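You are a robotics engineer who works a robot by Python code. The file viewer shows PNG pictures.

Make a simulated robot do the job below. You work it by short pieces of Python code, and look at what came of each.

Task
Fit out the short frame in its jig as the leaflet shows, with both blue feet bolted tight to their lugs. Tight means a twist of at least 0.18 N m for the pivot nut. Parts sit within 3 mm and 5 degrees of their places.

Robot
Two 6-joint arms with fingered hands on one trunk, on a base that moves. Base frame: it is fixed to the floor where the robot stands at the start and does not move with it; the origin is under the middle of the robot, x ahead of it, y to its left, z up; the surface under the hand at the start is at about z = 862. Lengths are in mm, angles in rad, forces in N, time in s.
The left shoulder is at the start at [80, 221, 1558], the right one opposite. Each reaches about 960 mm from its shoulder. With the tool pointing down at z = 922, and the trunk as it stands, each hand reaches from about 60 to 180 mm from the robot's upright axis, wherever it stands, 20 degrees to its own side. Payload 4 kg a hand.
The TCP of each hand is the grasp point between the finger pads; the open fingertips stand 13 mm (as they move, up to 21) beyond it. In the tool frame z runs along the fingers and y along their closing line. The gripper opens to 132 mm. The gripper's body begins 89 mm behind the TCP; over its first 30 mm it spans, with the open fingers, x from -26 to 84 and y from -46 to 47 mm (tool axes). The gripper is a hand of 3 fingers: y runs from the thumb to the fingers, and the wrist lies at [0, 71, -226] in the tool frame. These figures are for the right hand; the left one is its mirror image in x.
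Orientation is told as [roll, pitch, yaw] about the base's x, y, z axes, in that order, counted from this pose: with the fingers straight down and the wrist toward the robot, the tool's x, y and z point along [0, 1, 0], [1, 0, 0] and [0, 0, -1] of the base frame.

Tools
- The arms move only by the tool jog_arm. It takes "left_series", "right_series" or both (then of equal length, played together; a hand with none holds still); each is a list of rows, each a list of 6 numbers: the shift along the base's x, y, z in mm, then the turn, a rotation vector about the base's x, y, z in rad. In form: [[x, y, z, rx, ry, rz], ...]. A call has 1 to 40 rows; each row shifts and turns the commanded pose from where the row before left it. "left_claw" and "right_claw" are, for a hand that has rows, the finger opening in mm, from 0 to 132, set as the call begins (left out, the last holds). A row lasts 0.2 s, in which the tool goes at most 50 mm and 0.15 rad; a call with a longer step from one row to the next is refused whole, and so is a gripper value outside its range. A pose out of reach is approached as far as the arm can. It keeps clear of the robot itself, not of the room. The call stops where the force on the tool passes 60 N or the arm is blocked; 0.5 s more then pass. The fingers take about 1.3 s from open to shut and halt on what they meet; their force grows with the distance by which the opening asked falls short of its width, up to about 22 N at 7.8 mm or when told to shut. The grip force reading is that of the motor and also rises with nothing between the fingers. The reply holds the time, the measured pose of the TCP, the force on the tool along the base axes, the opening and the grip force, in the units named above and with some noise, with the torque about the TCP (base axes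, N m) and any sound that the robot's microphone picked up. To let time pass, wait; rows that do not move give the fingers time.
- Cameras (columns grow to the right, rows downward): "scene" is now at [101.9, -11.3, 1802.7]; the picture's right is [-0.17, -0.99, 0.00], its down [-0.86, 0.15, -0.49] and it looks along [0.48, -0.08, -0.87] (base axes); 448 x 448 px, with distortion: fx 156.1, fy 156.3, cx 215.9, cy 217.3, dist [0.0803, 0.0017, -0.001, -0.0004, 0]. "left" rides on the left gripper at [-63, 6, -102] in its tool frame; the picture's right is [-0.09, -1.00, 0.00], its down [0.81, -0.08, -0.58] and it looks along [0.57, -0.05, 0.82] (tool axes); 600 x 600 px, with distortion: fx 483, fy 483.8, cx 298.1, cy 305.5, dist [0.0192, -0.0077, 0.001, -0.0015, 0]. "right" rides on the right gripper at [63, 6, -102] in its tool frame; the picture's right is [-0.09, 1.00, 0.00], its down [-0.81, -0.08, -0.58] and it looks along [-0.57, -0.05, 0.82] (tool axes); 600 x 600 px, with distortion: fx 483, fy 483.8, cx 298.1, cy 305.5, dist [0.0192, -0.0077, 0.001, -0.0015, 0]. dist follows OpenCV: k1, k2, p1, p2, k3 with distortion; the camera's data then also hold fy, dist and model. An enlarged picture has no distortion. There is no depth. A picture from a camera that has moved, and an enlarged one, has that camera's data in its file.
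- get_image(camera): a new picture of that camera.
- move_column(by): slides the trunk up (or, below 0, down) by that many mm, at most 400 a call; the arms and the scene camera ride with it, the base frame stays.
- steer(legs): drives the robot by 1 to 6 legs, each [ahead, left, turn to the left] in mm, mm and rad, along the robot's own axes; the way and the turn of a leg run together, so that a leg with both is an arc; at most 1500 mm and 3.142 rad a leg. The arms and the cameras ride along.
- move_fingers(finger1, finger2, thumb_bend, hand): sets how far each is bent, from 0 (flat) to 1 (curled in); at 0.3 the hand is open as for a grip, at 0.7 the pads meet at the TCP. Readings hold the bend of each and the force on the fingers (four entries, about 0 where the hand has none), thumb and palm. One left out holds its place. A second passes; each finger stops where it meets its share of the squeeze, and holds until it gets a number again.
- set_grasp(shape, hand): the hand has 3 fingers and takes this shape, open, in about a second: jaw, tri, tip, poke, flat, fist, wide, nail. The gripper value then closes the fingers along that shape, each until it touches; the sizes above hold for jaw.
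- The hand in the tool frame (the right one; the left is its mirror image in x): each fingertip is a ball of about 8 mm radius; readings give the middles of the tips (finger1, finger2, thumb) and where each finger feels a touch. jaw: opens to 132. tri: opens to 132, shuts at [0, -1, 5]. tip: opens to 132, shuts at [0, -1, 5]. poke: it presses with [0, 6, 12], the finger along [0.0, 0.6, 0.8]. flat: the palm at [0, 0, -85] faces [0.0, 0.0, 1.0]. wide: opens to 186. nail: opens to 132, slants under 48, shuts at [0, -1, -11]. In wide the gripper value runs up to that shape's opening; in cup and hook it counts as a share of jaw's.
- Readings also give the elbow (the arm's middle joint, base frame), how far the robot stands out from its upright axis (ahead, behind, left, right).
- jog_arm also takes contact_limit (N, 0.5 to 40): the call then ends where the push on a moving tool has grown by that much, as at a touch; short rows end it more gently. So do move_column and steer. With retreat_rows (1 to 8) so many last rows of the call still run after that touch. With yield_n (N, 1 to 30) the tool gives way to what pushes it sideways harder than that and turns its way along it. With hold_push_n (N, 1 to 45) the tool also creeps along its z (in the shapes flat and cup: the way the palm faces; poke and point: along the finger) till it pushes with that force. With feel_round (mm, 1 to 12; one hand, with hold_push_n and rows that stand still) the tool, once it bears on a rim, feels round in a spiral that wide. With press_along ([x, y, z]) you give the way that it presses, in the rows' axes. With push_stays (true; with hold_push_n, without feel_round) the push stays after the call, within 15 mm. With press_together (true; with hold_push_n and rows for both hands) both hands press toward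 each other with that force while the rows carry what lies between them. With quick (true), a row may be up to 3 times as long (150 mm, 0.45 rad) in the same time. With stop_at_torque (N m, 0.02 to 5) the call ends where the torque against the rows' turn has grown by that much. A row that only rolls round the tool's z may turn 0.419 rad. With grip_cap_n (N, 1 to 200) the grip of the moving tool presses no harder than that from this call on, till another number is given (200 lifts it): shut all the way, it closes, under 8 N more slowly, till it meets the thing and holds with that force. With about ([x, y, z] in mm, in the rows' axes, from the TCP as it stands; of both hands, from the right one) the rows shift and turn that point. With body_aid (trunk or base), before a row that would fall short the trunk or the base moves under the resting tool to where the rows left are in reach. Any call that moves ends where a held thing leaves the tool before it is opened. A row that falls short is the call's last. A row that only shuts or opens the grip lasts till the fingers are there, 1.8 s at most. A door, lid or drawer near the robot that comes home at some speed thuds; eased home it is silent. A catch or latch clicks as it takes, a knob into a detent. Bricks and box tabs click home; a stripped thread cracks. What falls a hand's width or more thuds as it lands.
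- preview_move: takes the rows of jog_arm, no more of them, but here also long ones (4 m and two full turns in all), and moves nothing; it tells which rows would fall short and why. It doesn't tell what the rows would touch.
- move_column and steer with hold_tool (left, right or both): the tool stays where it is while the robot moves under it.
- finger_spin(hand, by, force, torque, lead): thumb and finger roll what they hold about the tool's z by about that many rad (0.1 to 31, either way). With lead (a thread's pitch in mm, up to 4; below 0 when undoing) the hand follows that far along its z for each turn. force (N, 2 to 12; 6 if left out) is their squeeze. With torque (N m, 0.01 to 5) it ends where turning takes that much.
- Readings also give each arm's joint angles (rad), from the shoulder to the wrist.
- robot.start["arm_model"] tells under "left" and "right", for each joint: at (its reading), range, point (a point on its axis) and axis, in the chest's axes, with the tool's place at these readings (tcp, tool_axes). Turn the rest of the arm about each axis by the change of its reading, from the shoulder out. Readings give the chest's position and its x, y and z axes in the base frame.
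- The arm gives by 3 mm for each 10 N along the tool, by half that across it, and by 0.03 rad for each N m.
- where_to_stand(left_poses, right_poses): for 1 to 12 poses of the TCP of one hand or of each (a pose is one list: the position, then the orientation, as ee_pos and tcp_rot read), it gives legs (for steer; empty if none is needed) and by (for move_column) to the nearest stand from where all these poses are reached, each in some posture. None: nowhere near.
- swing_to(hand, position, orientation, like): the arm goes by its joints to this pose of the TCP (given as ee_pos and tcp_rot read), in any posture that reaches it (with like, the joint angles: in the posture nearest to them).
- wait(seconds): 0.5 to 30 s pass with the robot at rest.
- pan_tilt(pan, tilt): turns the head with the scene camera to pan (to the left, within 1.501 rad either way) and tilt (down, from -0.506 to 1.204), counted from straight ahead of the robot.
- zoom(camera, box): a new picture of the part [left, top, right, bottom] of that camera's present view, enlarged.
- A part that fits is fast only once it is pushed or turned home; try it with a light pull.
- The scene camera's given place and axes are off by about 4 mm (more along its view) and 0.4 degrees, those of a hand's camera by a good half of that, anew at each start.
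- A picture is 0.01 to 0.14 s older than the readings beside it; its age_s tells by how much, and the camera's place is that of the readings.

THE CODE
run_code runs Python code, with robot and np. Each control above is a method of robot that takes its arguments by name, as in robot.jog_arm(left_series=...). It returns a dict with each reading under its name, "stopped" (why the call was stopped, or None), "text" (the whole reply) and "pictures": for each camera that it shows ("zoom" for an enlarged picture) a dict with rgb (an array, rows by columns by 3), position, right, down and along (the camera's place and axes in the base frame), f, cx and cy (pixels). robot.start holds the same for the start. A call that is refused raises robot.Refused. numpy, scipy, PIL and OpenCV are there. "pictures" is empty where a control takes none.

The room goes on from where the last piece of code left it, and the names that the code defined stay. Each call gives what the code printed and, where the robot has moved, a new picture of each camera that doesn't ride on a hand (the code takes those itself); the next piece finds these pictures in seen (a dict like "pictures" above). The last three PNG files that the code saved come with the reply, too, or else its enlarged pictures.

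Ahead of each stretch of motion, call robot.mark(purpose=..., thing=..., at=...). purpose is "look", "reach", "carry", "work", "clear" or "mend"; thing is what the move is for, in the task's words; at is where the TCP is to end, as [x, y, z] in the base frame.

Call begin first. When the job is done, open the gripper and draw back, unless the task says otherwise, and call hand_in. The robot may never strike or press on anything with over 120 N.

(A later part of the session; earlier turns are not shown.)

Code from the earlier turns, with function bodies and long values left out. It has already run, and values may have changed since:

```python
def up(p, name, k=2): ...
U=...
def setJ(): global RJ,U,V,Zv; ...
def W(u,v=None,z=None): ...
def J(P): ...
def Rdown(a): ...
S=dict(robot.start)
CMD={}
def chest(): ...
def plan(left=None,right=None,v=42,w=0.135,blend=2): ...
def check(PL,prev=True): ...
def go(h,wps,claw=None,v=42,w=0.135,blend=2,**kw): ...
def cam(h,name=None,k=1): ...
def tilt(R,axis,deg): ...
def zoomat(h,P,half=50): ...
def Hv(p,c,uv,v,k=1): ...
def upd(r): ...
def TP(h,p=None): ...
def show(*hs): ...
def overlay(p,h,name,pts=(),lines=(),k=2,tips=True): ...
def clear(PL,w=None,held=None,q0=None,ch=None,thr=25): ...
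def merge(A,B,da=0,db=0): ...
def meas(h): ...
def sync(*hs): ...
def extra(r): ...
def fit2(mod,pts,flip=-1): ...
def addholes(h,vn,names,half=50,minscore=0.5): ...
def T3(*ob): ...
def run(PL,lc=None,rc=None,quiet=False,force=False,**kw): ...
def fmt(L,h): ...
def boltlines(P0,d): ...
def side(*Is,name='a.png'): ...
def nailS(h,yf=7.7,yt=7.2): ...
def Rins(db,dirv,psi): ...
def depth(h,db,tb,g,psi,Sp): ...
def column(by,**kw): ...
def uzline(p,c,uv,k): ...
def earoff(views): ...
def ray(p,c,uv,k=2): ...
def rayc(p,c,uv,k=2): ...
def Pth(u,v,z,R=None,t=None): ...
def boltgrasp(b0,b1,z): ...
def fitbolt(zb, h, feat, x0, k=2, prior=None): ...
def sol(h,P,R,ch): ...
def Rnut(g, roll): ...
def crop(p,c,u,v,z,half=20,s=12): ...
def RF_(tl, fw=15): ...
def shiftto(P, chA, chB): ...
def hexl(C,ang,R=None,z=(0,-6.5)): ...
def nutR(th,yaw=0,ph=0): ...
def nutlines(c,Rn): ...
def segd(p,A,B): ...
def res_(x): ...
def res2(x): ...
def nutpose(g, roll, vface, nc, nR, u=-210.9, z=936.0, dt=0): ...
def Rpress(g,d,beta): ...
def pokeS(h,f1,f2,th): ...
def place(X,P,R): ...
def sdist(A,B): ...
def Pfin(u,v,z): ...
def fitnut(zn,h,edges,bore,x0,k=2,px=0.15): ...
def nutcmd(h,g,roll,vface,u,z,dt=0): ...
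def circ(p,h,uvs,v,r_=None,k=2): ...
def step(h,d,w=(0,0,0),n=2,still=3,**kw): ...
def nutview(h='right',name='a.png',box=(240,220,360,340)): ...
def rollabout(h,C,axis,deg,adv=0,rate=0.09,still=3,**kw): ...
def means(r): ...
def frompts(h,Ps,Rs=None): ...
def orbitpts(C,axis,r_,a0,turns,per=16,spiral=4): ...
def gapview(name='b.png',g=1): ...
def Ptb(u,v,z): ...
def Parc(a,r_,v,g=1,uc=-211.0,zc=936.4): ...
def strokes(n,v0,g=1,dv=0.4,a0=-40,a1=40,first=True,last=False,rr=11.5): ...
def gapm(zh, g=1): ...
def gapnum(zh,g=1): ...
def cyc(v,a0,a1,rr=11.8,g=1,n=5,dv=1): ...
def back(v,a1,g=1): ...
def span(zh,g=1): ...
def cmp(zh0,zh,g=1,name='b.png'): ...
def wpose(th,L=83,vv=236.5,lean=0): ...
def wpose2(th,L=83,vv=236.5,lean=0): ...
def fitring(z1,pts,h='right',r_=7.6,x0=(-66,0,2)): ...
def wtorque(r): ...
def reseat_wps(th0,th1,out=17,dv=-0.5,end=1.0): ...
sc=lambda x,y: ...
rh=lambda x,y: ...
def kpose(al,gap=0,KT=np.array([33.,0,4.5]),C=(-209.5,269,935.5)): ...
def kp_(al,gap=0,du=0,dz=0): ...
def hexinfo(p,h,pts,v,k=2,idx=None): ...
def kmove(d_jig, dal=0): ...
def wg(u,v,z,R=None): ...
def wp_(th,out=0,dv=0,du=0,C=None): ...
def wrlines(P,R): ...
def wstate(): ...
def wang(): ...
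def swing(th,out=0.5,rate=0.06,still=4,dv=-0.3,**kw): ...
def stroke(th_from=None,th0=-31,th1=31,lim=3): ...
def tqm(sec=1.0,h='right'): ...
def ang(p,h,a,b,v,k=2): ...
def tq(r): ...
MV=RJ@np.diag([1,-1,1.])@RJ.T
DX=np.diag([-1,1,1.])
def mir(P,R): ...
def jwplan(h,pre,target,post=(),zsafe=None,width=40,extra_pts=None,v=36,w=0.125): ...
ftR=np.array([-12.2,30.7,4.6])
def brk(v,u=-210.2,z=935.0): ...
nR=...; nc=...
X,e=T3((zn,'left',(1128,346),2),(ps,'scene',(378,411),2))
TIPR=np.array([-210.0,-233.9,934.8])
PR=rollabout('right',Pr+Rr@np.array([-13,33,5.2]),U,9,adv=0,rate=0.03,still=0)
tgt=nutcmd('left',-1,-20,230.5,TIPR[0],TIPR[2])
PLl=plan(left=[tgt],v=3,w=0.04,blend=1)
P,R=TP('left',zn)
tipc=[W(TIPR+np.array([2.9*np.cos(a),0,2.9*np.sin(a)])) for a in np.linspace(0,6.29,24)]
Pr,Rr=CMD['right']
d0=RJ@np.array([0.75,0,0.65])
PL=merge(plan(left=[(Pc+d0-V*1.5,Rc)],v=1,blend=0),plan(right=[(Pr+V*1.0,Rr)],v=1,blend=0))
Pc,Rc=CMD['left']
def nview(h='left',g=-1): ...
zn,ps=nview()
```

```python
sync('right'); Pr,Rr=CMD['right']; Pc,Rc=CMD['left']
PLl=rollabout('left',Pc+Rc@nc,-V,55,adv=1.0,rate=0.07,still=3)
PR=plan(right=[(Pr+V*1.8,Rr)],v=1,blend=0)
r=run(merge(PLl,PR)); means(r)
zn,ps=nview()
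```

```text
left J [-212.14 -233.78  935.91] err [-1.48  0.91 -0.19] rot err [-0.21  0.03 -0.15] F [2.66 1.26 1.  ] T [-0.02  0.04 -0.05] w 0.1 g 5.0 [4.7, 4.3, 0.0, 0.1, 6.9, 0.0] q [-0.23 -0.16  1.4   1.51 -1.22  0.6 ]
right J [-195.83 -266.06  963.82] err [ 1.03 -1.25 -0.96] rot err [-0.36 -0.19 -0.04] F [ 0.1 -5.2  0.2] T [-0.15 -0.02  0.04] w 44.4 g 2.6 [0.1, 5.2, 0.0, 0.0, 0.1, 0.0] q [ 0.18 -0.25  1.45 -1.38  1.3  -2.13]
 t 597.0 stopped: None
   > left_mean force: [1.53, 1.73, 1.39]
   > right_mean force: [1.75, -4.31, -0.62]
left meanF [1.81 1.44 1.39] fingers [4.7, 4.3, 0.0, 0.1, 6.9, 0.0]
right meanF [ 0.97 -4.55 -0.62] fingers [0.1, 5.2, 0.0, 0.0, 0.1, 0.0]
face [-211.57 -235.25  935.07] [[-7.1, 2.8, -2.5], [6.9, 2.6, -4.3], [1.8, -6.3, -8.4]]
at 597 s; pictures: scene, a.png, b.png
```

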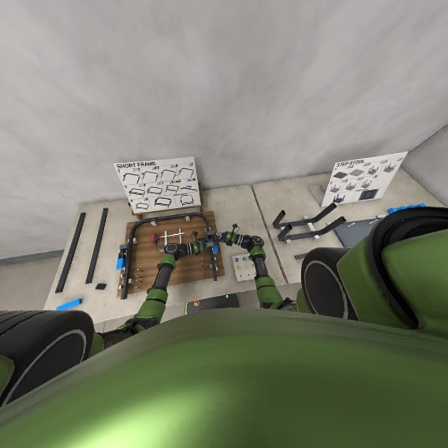

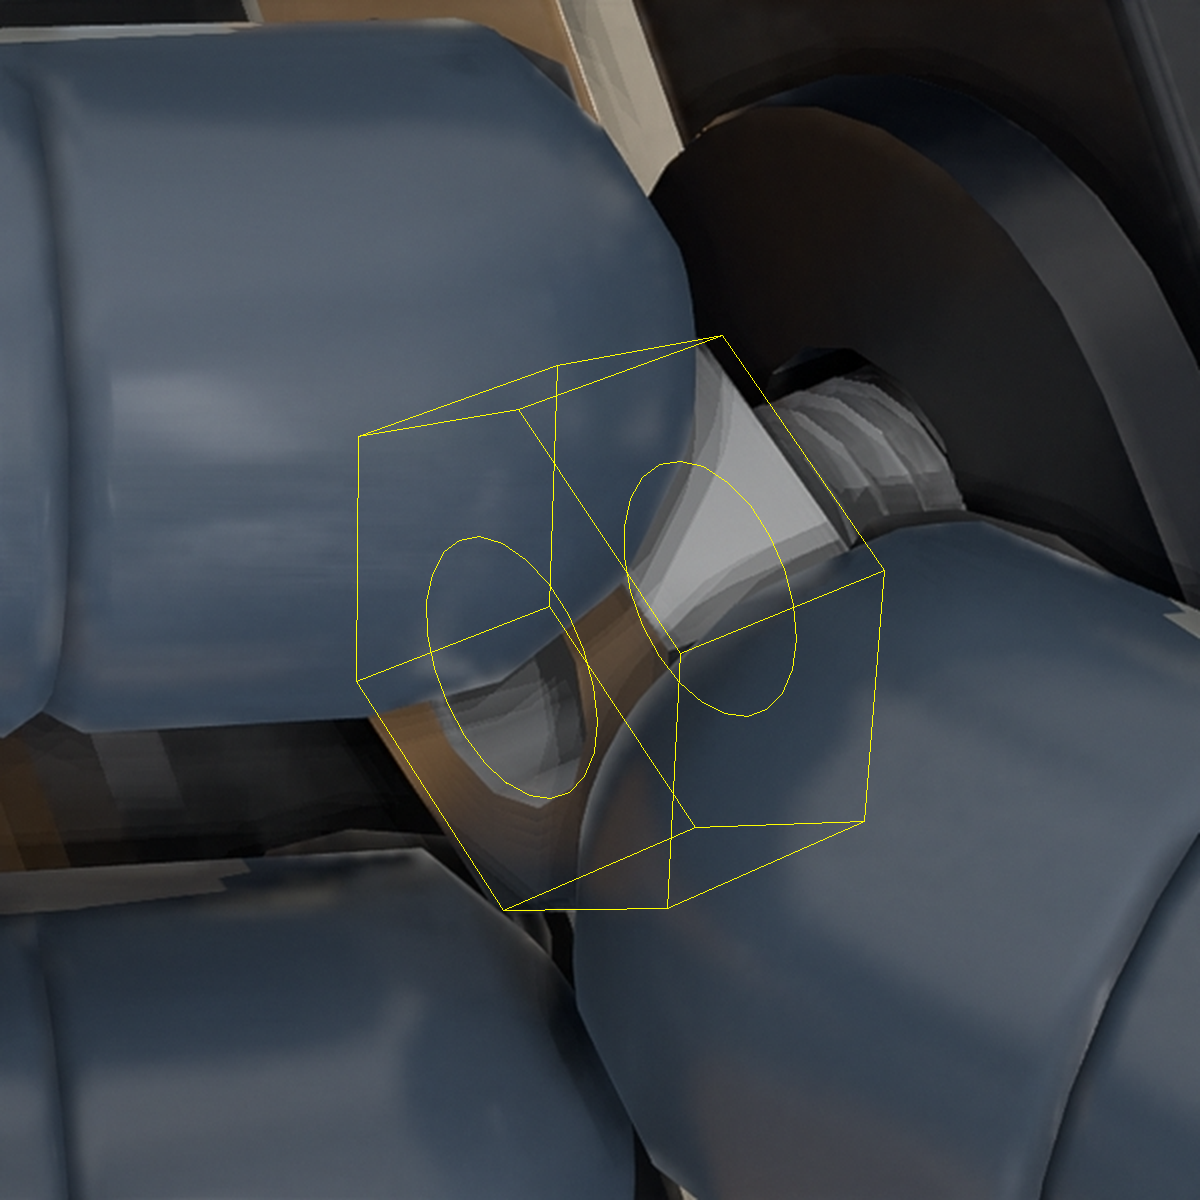

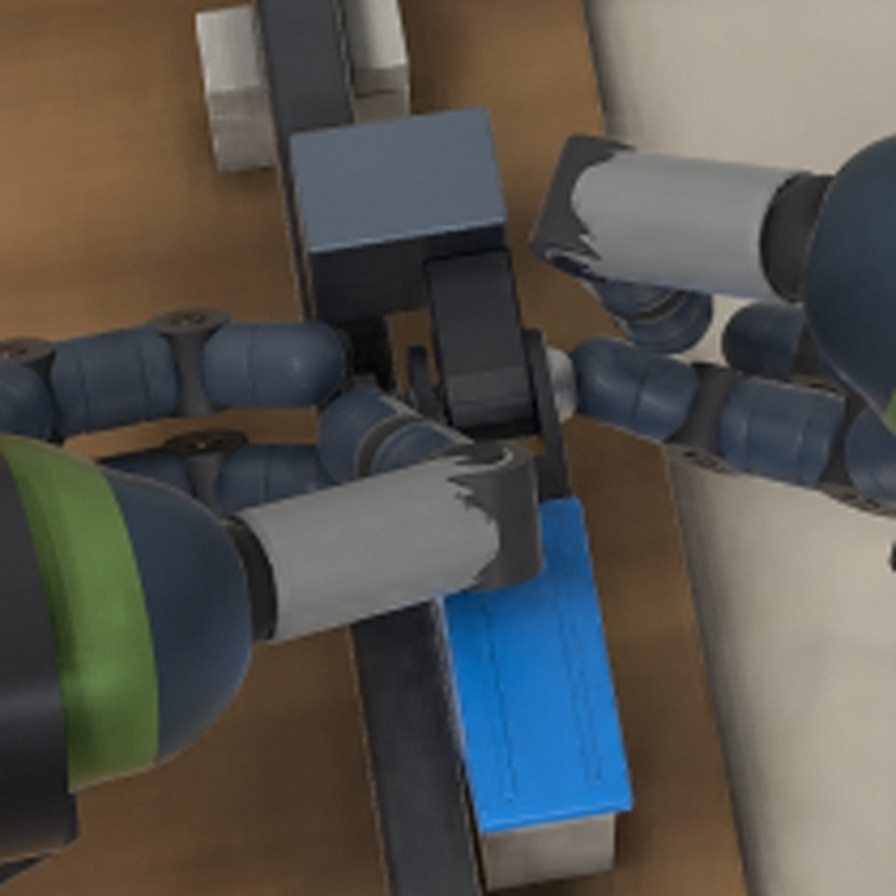

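```python
r=step('left',(0.6,2.6,0.4),n=2,still=3)
zn,ps=nview()
```

```text
left meanF [ 0.43 -2.88 -0.26] fingers [4.5, 4.8, 0.0, 0.1, 6.4, 0.0] T [-0.02 -0.03 -0.03]
right meanF [ 0.48 -3.86 -0.51] fingers [0.0, 5.9, 0.0, 0.0, 0.0, 0.0] T [-0.17 -0.03  0.08]
  t 598.6 None
face [-211.36 -234.87  935.09] [[-6.5, 3.1, -3.5], [7.1, 1.5, -3.6], [0.8, -3.8, -6.1]]
at 599 s; pictures: scene, a.png, b.png
```

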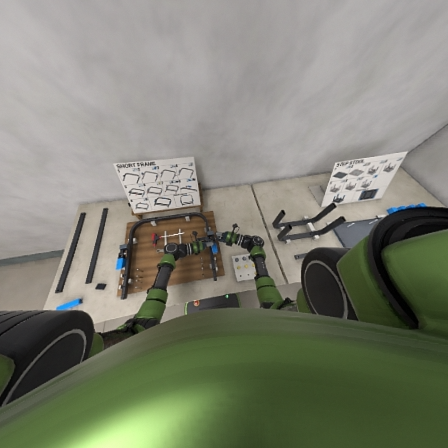

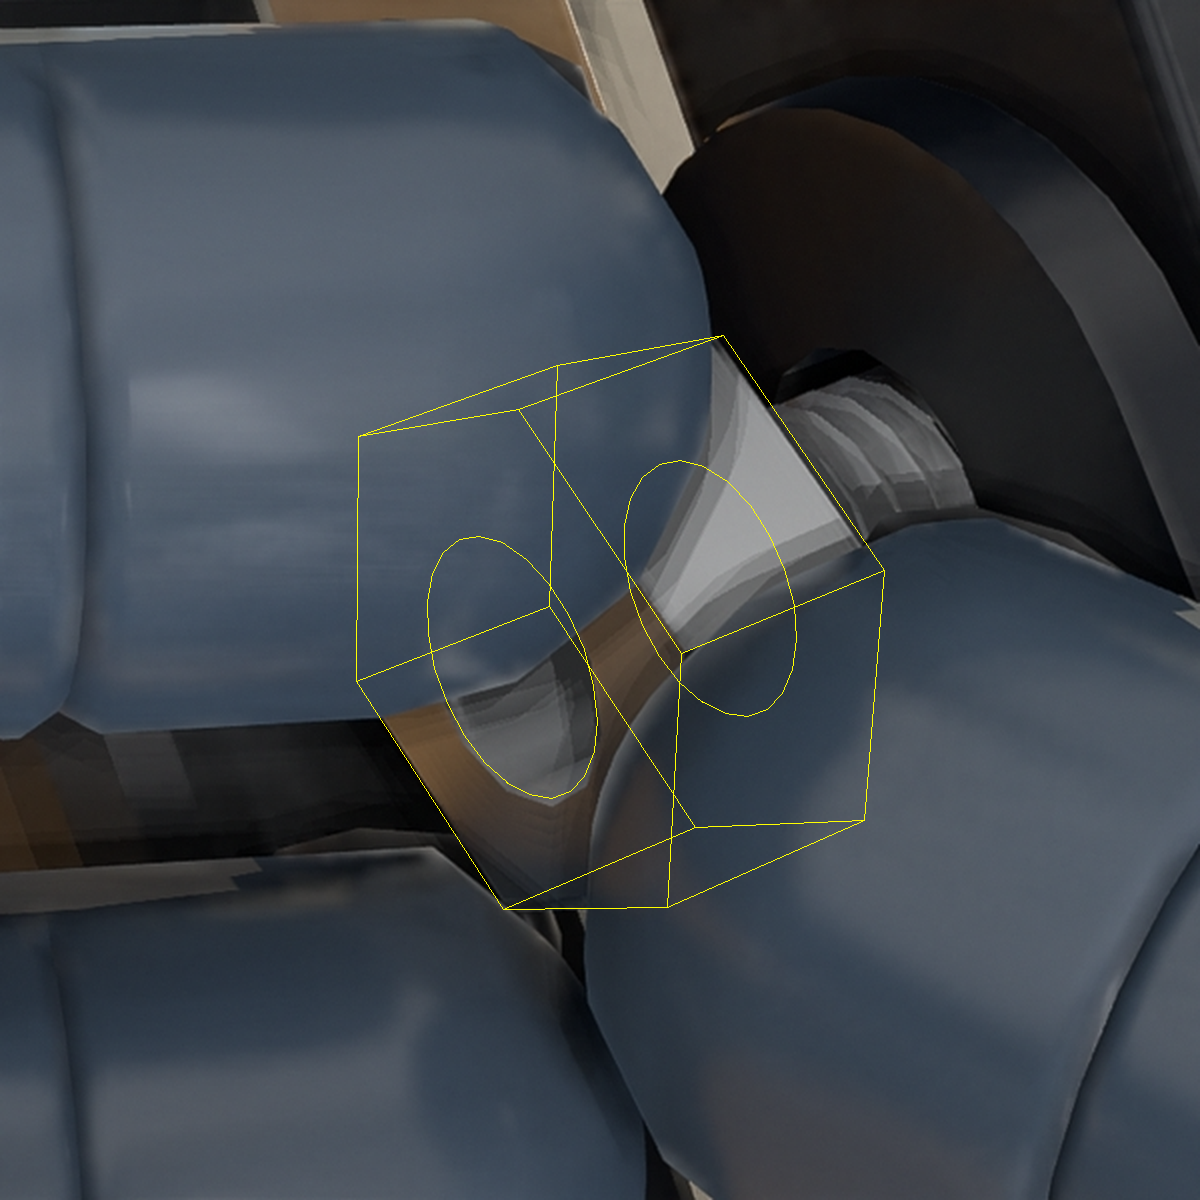

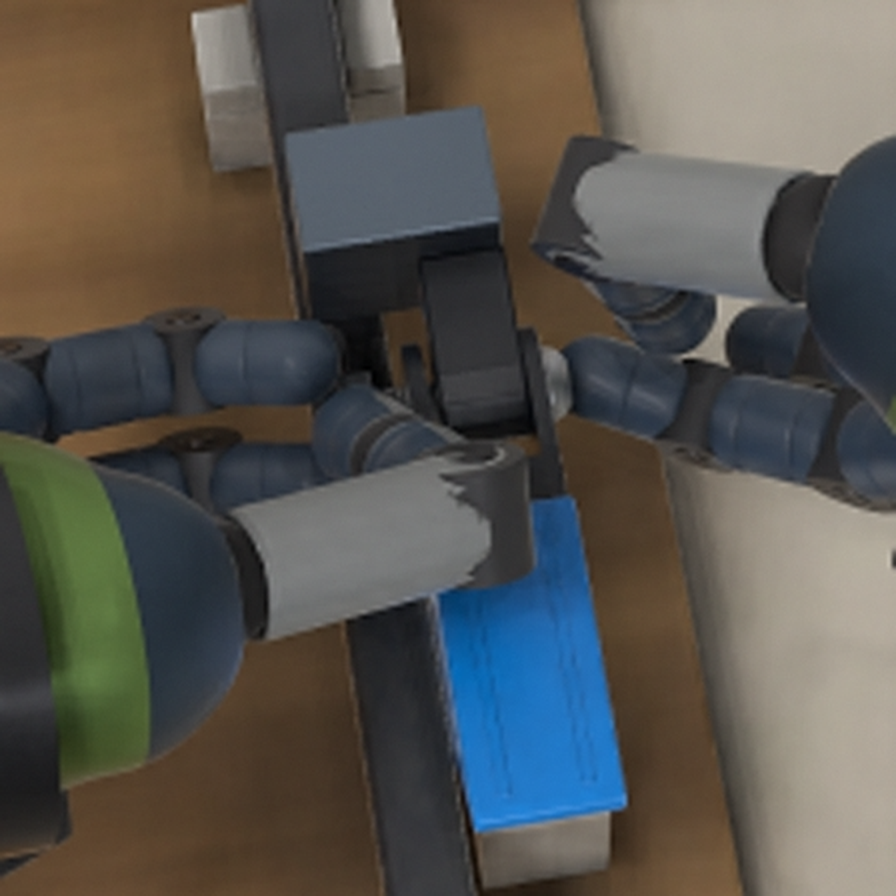

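```python
Pc,Rc=CMD['left']
r=go('left',[(Pc+V*4,Rc),(Pc+V*14+Zv*2,Rc)],claw=14,v=2.5,blend=0.5,grip_cap_n=200); assert not r['stopped']
ps=zoomat('scene',W(-215,-235,936),5); up(ps,'b.png',2)
tt=np.array([-0.2,-104.3,-15.5])
def Rsl_(t): return MV@tilt(Rdown(-90),U,t)@DX
Rs_=Rsl_(12)
def Parc(a,r_,v,g=-1,uc=-210.3,zc=935.2): return Ptb(uc+g*r_*np.sin(np.radians(a)),g*v,zc+r_*np.cos(np.radians(a)))
def cyc(v,a0,a1,rr=12.2,g=-1,n=5,dv=1): return [Parc(a0+15,19,v,g),Parc(a0,15,v,g)]+[Parc(a,rr,v+dv*min(1,i/2),g) for i,a in enumerate(np.linspace(a0+2,a1,n+1))]
def back(v,a1,g=-1): return [Parc(a1-4,17.5,v-2,g),Parc(18,23.5,v-2,g),Parc(-8,24,v-1,g)]
P_=Parc(-8,24,229)+Zv*45+V*10
print(J(P_),sol('left',P_,Rs_,chest()))
Pc,Rc=CMD['left']
PL=plan(left=[(Pc+V*22+Zv*12,Rc),(P_,Rs_)],v=25,w=0.125,blend=1.5); check(PL,prev=False); clear(PL,w={'left':14,'right':45})
```

```text
left J [-210.27 -217.74  938.52] err [-0.22  0.34  0.02] rot err [-0.15 -0.08 -0.27] F [ 0.84  0.16 -0.9 ] T [0.   0.   0.01] w 13.3 g 0.1 [0.0, 0.0, 0.0, 0.0, 0.1, 0.0] q [-0.18 -0.17  1.41  1.49 -1.27  0.6 ]
 t 600.6 stopped: None
[-207.16 -120.2   967.12] [[-0.1, -0.05, 1.67, -2.24, 1.54, -1.48, 'm0.47'], [-0.1, -0.05, 1.67, 0.9, -1.54, 1.67, 'm0.47']]
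left 9 rows; end q [-0.1  -0.05  1.67  0.9  -1.53  1.67] min margin 0.47@8 max err 0.000 dq 0.18
left near: {'legR': (5, 0), 'boxR': (7, 0), 'lugR': (4, 0), 'footR': (6, 0), 'earR': (-1, 0)}
arm-arm min 23 at row 0 of 9
at 601 s; pictures: scene, b.png
```

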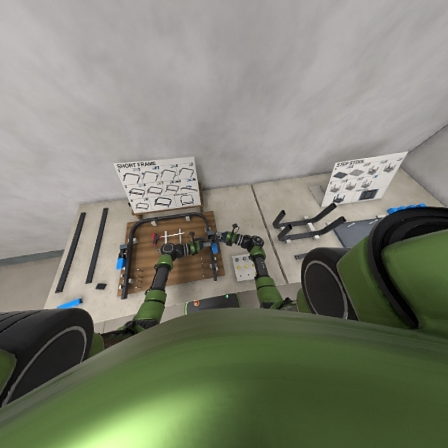

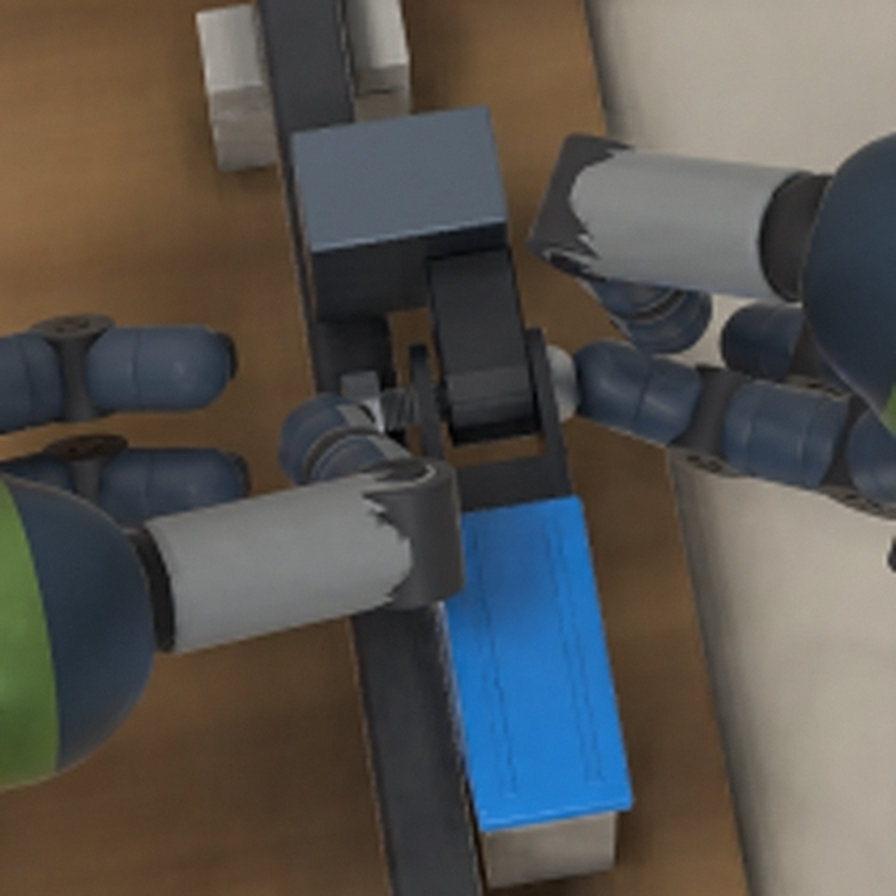

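```python
r=run(PL); assert not r['stopped']
r=upd(robot.move_fingers(finger1=0.85,finger2=0.85,thumb_bend=0.0,hand='left')); print(S['left_bend'],S['left_fingertips'])
P2_=Parc(-8,24,229)
r=go('left',[(P2_+Zv*10,Rs_),(P2_,Rs_)],v=8,blend=1); print(S['left_bend'],S['left_fingertips'])
P,R=TP('left'); print(J(P+R@np.array(S['left_fingertips'][2])))
zh=zoomat('scene',W(-212,-240,940),7); up(zh,'a.png',2); gapm(zh,-1).save('b.png')
```

```text
left J [-208.57 -119.38  967.22] err [-1.41  0.82  0.1 ] rot err [-0.08 -0.05  0.16] F [ 0.13 -0.43 -0.4 ] T [-0.01 -0.01  0.02] w 13.3 g 0.0 [0.0, 0.0, 0.0, 0.0, 0.0, 0.0] q [-0.09 -0.07  1.7   0.9  -1.54  1.67]
 t 603.0 stopped: None
[0.85, 0.85, 0.4] [[-12.0, -13.0, -14.8], [12.0, -13.2, -15.7], [-0.3, -67.8, 1.0]]
left J [-208.27 -130.92  923.89] err [-1.11 -0.72  1.77] rot err [-0.04  0.11  0.29] F [ 0.46 -0.28  0.7 ] T [ 0.01  0.01 -0.03] w 76.3 g 0.1 [0.0, 0.1, 0.0, 0.0, 0.1, 0.1] q [-0.12 -0.05  1.54  0.91 -1.43  1.58]
 t 606.5 stopped: None
[0.85, 0.85, 0.03] [[-11.4, -14.0, -17.8], [12.6, -13.5, -16.8], [0.0, -103.6, -15.0]]
[-207.7  -229.11  960.16]
at 606 s; pictures: scene, a.png, b.png
```

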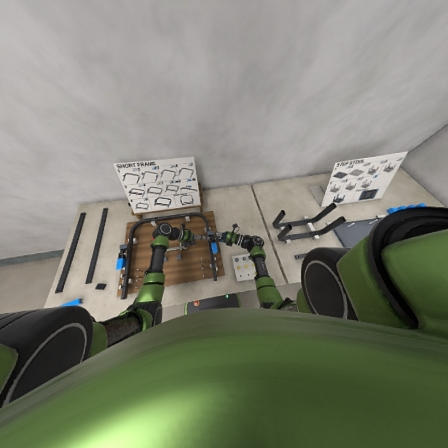

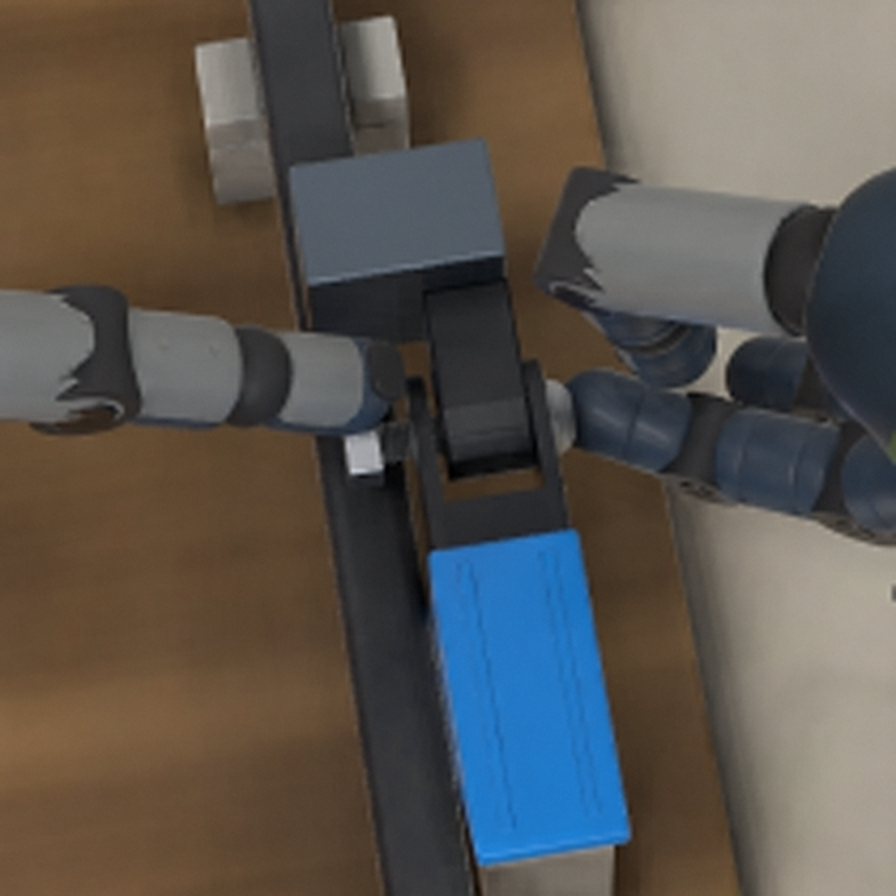

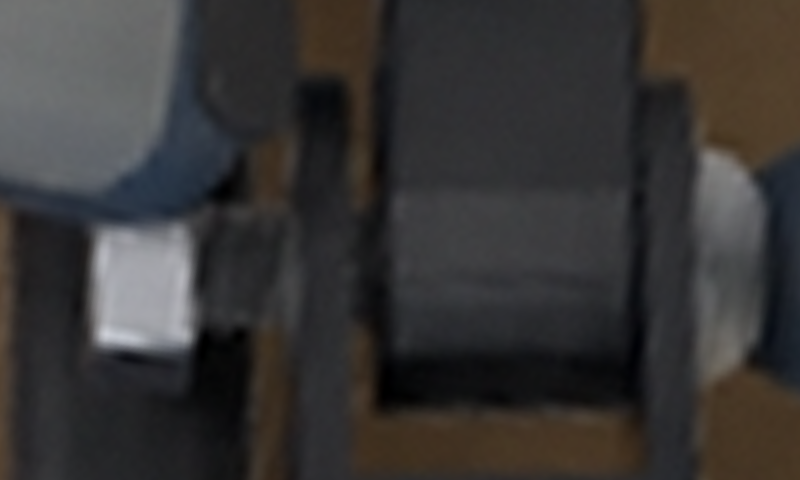

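```python
zh0=zoomat('scene',W(-212,-240,940),7); gapm(zh0,-1)
show()
p=cam('scene','s.png',2); cam('left','l.png',1)
```

```text
left J [-208.27 -130.92  923.89] err [-0.75 -0.73  1.16] rot err [0.02 0.08 0.11] F [ 0.46 -0.28  0.7 ] T [ 0.01  0.01 -0.03] w 76.3 g 0.1 [0.0, 0.1, 0.0, 0.0, 0.1, 0.1] q [-0.12 -0.05  1.54  0.91 -1.43  1.58]
right J [-196.28 -266.01  963.71] err [ 0.58 -1.19 -1.06] rot err [-0.26 -0.   -0.02] F [ 0.33 -5.64 -1.  ] T [-0.19  0.03  0.12] w 44.4 g 3.1 [0.1, 6.0, 0.1, 0.0, 0.1, 0.0] q [ 0.18 -0.25  1.45 -1.38  1.3  -2.13]
 t 606.5 stopped: None
at 606 s; pictures: s.png, l.png
```

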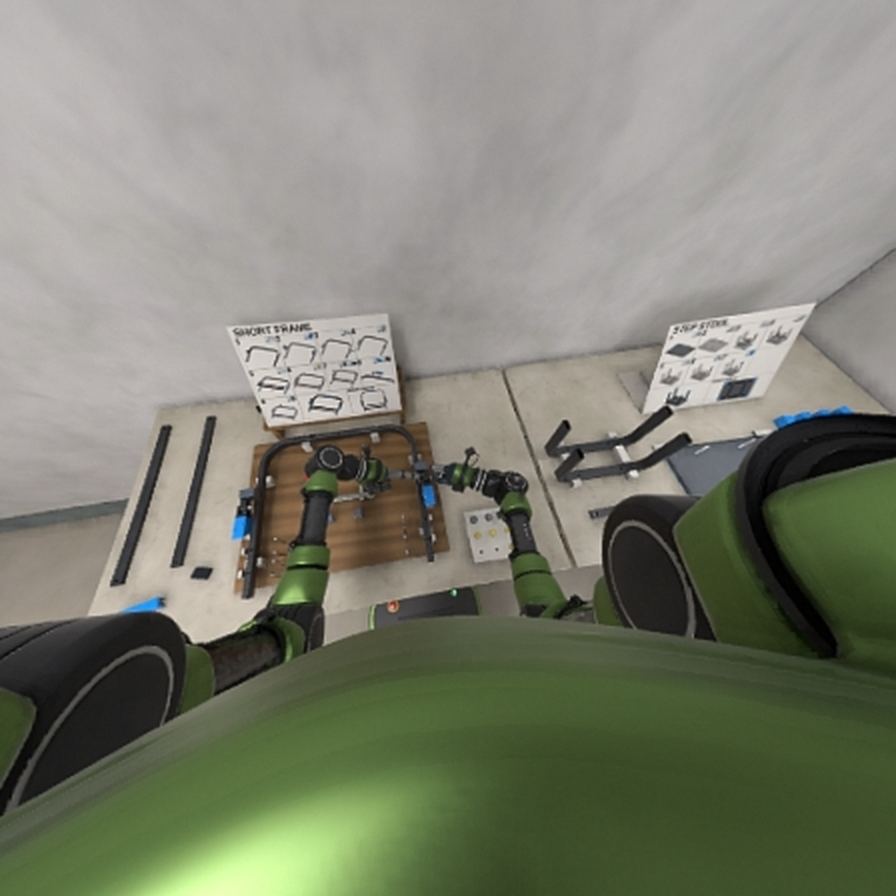

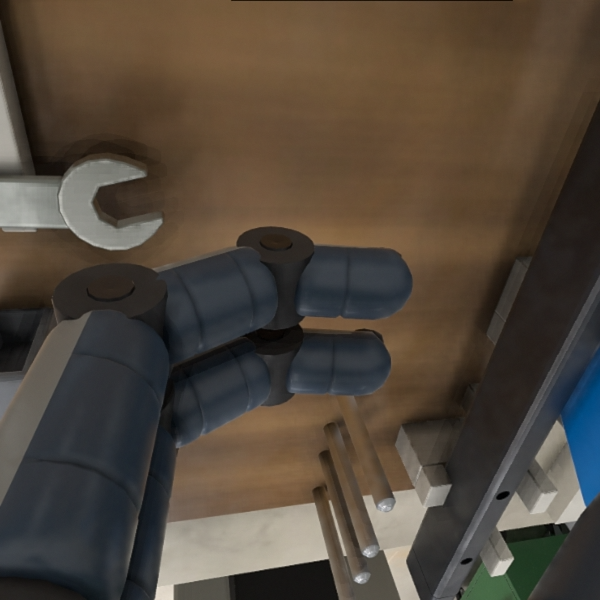

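```python
robot.mark(purpose='work',thing='right pivot nut',at=[float(x) for x in Parc(-8,24,229)])
wp=[]
for k in range(3): wp+=cyc(230.5,-55,68,rr=12.2)+back(230.5,68)
PL=plan(left=[(P,Rs_) for P in wp],v=6,blend=0.5); print(len(PL['left'][0]))
r=run(PL)
zh=zoomat('scene',W(-212,-240,940),7); cmp(zh0,zh,-1); show()
```

```text
43
left J [-207.63 -130.98  922.38] err [-0.47 -0.28  0.26] rot err [-0.05  0.12 -0.28] F [-0.02 -0.71 -0.1 ] T [-0.01 -0.02  0.01] w 75.8 g 0.1 [0.0, 0.0, 0.0, 0.1, 0.0, 0.0] q [-0.12 -0.04  1.53  0.91 -1.44  1.58]
 t 616.3 stopped: None
left J [-207.63 -130.98  922.38] err [-0.57 -0.05  0.39] rot err [-0.05  0.08 -0.16] F [-0.02 -0.71 -0.1 ] T [-0.01 -0.02  0.01] w 75.8 g 0.1 [0.0, 0.0, 0.0, 0.1, 0.0, 0.0] q [-0.12 -0.04  1.53  0.91 -1.44  1.58]
right J [-197.13 -265.7   962.99] err [-0.28 -0.89 -1.79] rot err [-0.27 -0.06  0.07] F [ 0.72 -5.71 -1.8 ] T [-0.15 -0.06  0.06] w 44.4 g 2.6 [0.0, 5.1, 0.0, 0.0, 0.0, 0.0] q [ 0.18 -0.25  1.45 -1.38  1.3  -2.13]
 t 616.3 stopped: None
at 616 s; pictures: scene, b.png
```

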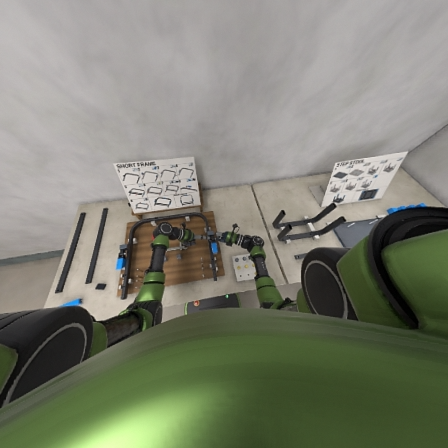

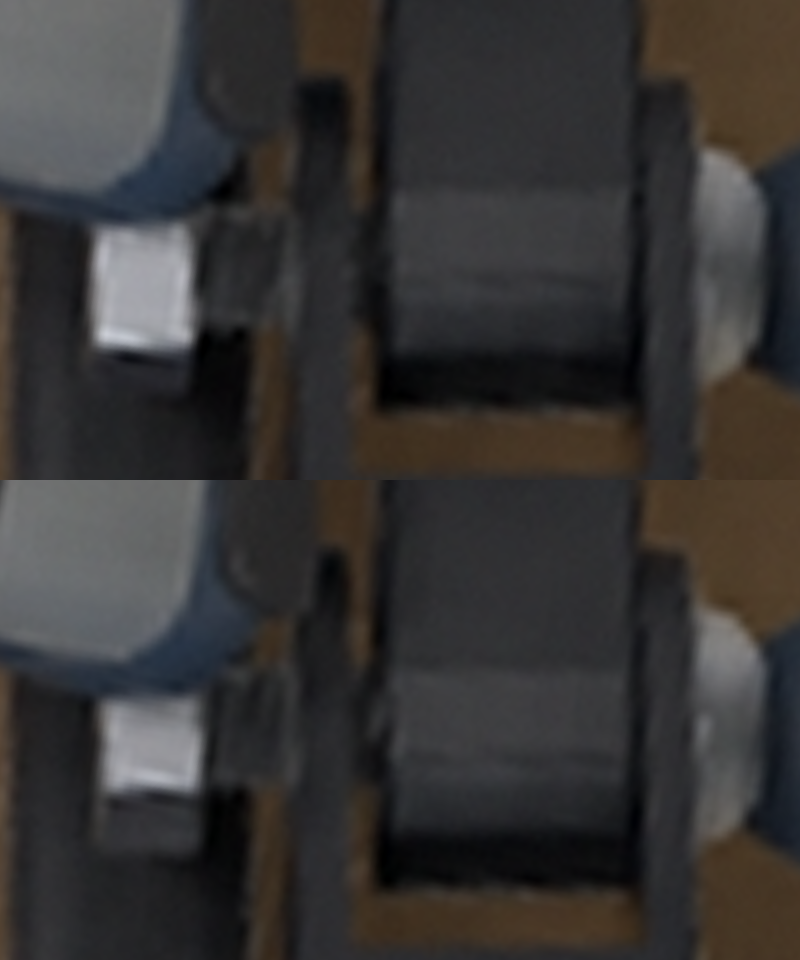

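```python
zh0=zh
wp=[]
for k in range(4): wp+=cyc(230.8,-55,68,rr=11.3,)+back(230.8,68)
PL=plan(left=[(P,Rs_) for P in wp],v=6,blend=0.5); print(len(PL['left'][0]))
r=run(PL)
zh=zoomat('scene',W(-212,-240,940),7); cmp(zh0,zh,-1); show()
```

```text
56
left J [-205.22 -130.57  921.39] err [ 1.94  0.43 -0.73] rot err [ 0.1  -0.09  0.01] F [ 0.12  0.08 -0.4 ] T [-0.02 -0.02 -0.01] w 76.2 g 0.1 [0.1, 0.0, 0.0, 0.1, 0.0, 0.0] q [-0.12 -0.04  1.54  0.91 -1.43  1.58]
 t 628.7 stopped: None
left J [-205.22 -130.57  921.39] err [ 1.35  0.4  -0.53] rot err [ 0.07 -0.06  0.01] F [ 0.12  0.08 -0.4 ] T [-0.02 -0.02 -0.01] w 76.2 g 0.1 [0.1, 0.0, 0.0, 0.1, 0.0, 0.0] q [-0.12 -0.04  1.54  0.91 -1.43  1.58]
right J [-197.8  -265.92  962.67] err [-0.94 -1.11 -2.11] rot err [-0.23 -0.01 -0.01] F [-0.61 -5.17 -4.3 ] T [-0.08 -0.06  0.07] w 44.4 g 2.8 [0.0, 6.3, 0.0, 0.0, 0.1, 0.0] q [ 0.18 -0.25  1.45 -1.38  1.3  -2.14]
 t 628.7 stopped: None
at 629 s; pictures: scene, b.png
```

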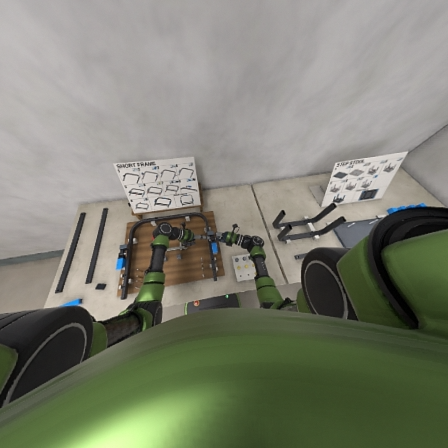

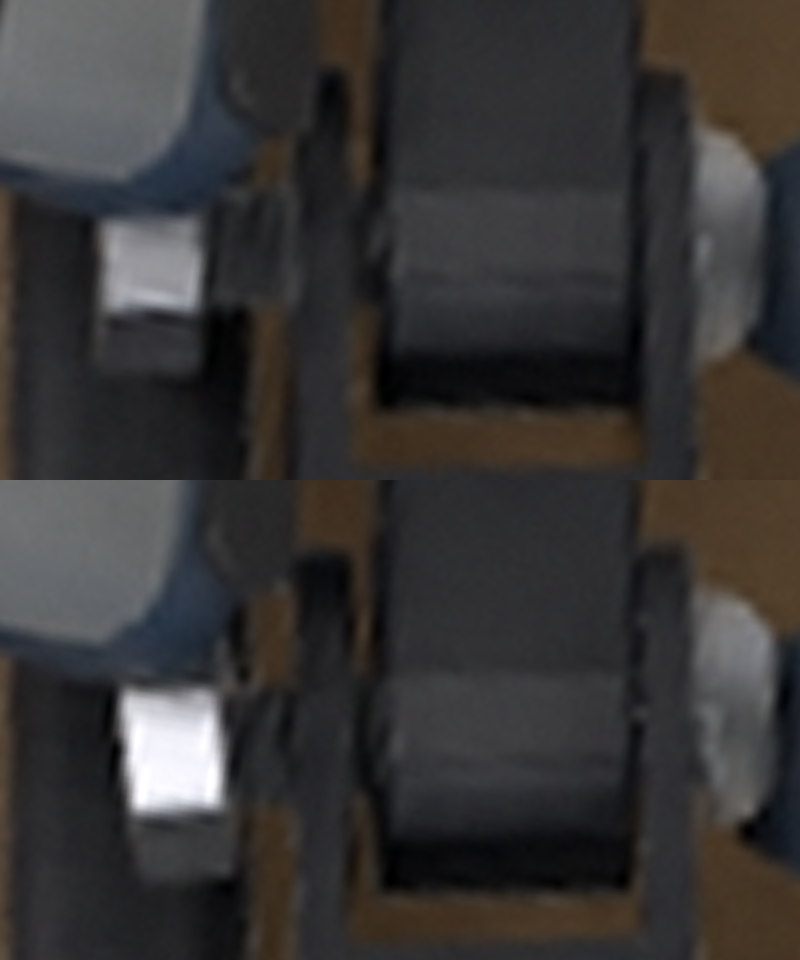

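```python
pr=cam('right'); z=zoomat('right',W(-210.3,-268,935.2),90)
side(pr,z,name='a.png')
P,R=TP('right'); print([J(P+R@np.array(t)).round(1) for t in S['right_fingertips']],S['right_touch'])
r=upd(robot.wait(seconds=0.5)); means(r)
```

```text
[array([-197.6, -310.6,  901.4]), array([-211.7, -275.2,  931.3]), array([-208.8, -288.4,  956.2])] [None, [-13.4, 27.7, 5.5], None]
left meanF [ 0.26 -0.08  0.22] fingers [0.0, 0.1, 0.0, 0.1, 0.0, 0.1]
right meanF [ 0.19 -4.22 -4.19] fingers [0.1, 6.3, 0.1, 0.0, 0.0, 0.0]
at 629 s; pictures: scene, a.png
```

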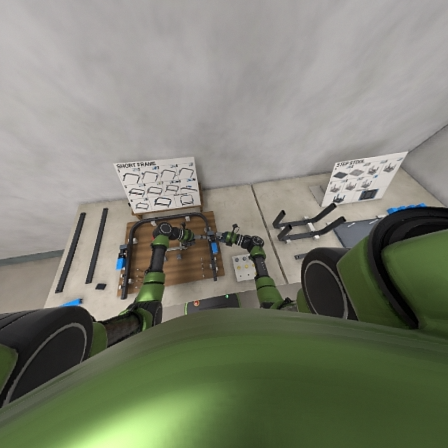

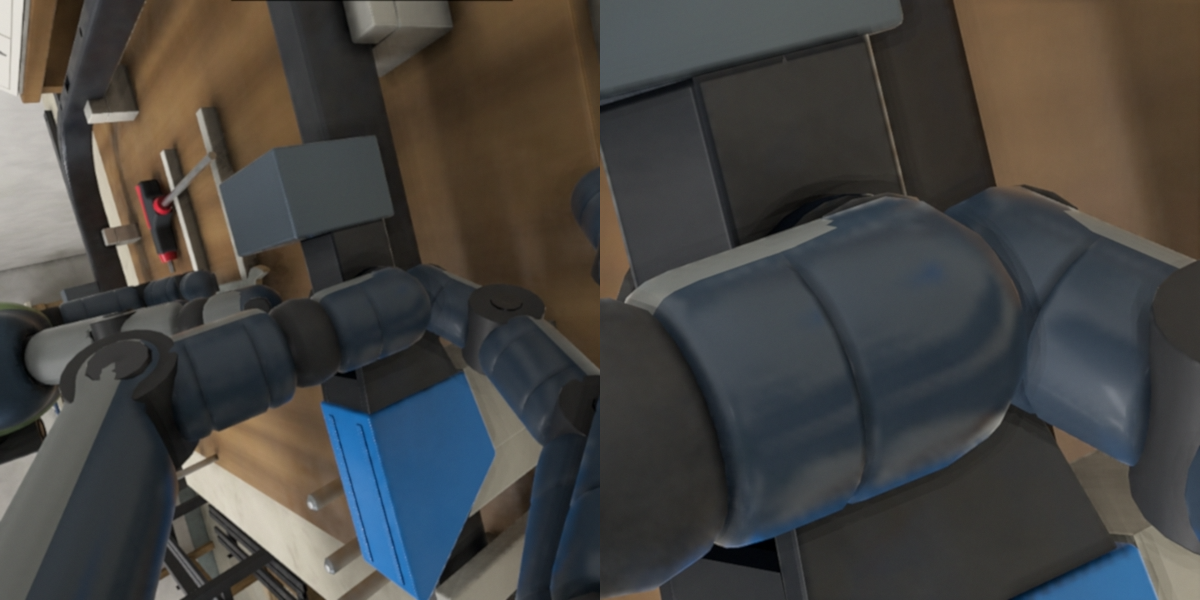

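```python
Pc,Rc=CMD['right']
print('cmd tip',J(Pc+Rc@ftR))
robot.mark(purpose='work',thing='right pivot bolt head',at=[float(x) for x in Pc+RJ@np.array([0.5,0,1.5])])
PL=plan(right=[(Pc+RJ@np.array([0,-4.5,0]),Rc),(Pc+RJ@np.array([0.5,-4.5,1.5]),Rc),(Pc+RJ@np.array([0.5,0,1.5]),Rc)],v=3,blend=0.5)
r=run(PL,quiet=True)
r=upd(robot.wait(seconds=0.5)); means(r)
P,R=TP('right'); print([J(P+R@np.array(t)).round(1) for t in S['right_fingertips']],S['right_touch'])
zh0=zh
zh=zoomat('scene',W(-212,-240,940),7); cmp(zh0,zh,-1)
```

```text
cmd tip [-210.59 -273.26  935.58]
left meanF [-0.2   0.35  0.11] fingers [0.0, 0.1, 0.0, 0.0, 0.0, 0.0]
right meanF [-0.43 -3.6  -0.91] fingers [0.1, 5.1, 0.0, 0.1, 0.0, 0.0]
[array([-197.3, -310.6,  903.2]), array([-211.4, -275.7,  931.3]), array([-208.4, -288.5,  958. ])] [None, [-13.9, 28.9, 8.9], None]
at 631 s; pictures: scene, b.png
```

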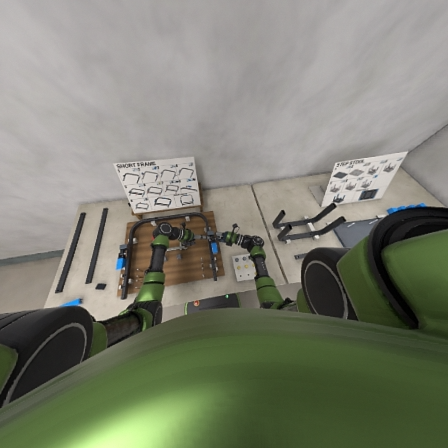

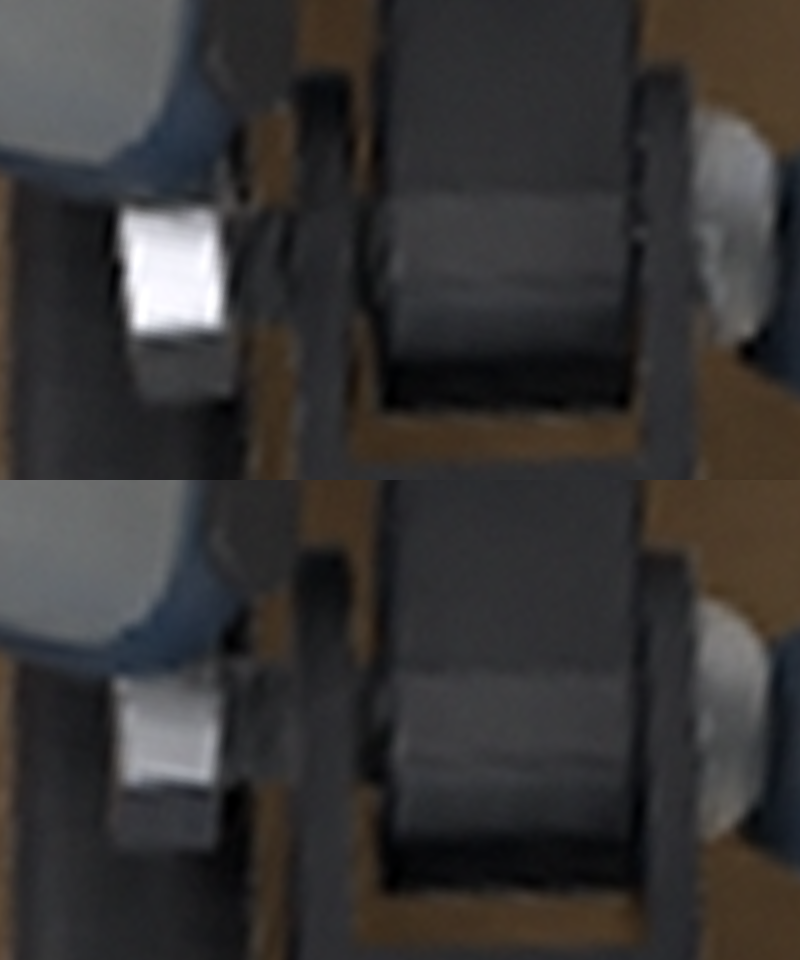

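```python
robot.mark(purpose='work',thing='right pivot nut',at=[float(x) for x in Parc(-8,24,229)])
wp=cyc(231,-55,68,rr=11.3)
r=run(plan(left=[(P,Rs_) for P in wp[:5]],v=6,blend=0.5),quiet=True)
print('F',np.array(S['left_contact_force'])@RJ,S['left_finger forces'],S['left_touch'],S['left_fingertips'][2])
P,R=TP('left'); print(J(P+R@np.array(S['left_fingertips'][2])),J(P+R@np.array(S['left_touch'][2])) if S['left_touch'][2] else None, J(CMD['left'][0]+CMD['left'][1]@tt))
zh0=zh
zh=zoomat('scene',W(-212,-240,940),7); cmp(zh0,zh,-1)
```

```text
F [5.45 2.69 1.4 ] [0.0, 0.0, 0.0, 0.0, 6.7, 0.1] [None, None, [3.8, -106.2, -9.4]] [0.2, -102.2, -13.7]
[-203.92 -228.63  946.17] [-207.42 -233.54  942.85] [-209.39 -232.    946.46]
at 633 s; pictures: scene, b.png
```

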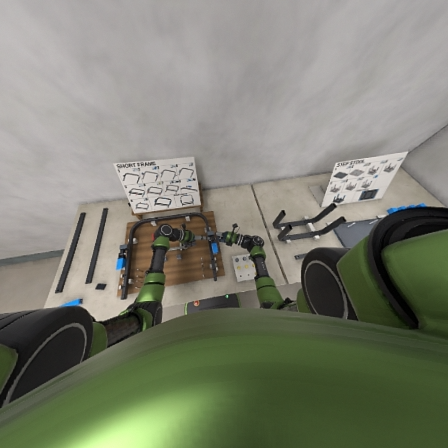

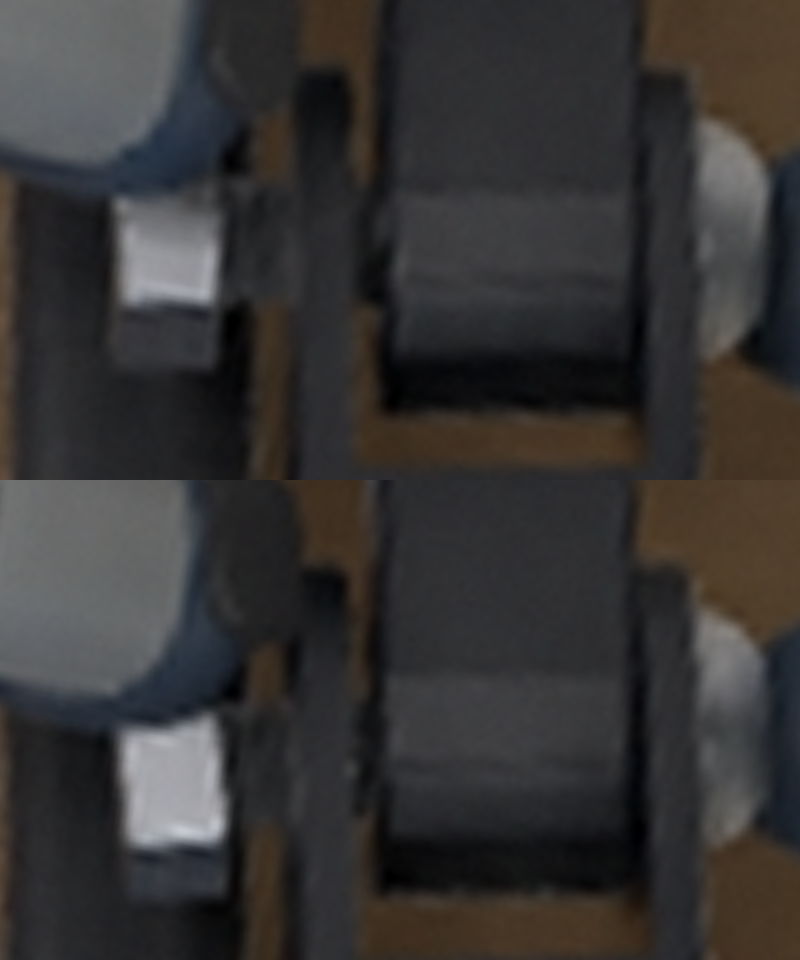

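```python
z=zoomat('scene',W(-205,-225,945),16); up(z,'a.png',2)
r=upd(robot.wait(seconds=0.5)); means(r); show('left'); print(S['left_touch'],S['left_fingertips'])
P,R=TP('left'); print(J(P+R@np.array(S['left_fingertips'][2])),J(P+R@np.array(S['left_touch'][2])) if S['left_touch'][2] else None, J(CMD['left'][0]+CMD['left'][1]@tt))
```

```text
left meanF [ 3.11 -1.5   7.42] fingers [0.0, 0.1, 0.0, 0.0, 5.0, 0.0]
right meanF [ 0.62 -4.87 -0.51] fingers [0.1, 3.2, 0.0, 0.1, 0.0, 0.0]
left J [-207.22 -133.61  912.2 ] err [ 2.37 -0.41  2.58] rot err [-1.13 -0.1   0.58] F [3.35 0.02 4.2 ] T [-0.41  0.09  0.22] w 73.9 g 2.6 [0.0, 0.1, 0.0, 0.0, 5.0, 0.0] q [-0.12 -0.04  1.5   0.94 -1.4   1.55]
 t 634.1 stopped: None
[None, None, [4.0, -101.8, -6.8]] [[-11.4, -14.0, -17.8], [12.6, -13.5, -16.8], [-0.2, -102.3, -13.3]]
[-206.1  -230.21  948.38] [-210.28 -231.24  941.93] [-209.39 -232.    946.46]
at 634 s; pictures: scene, a.png
```

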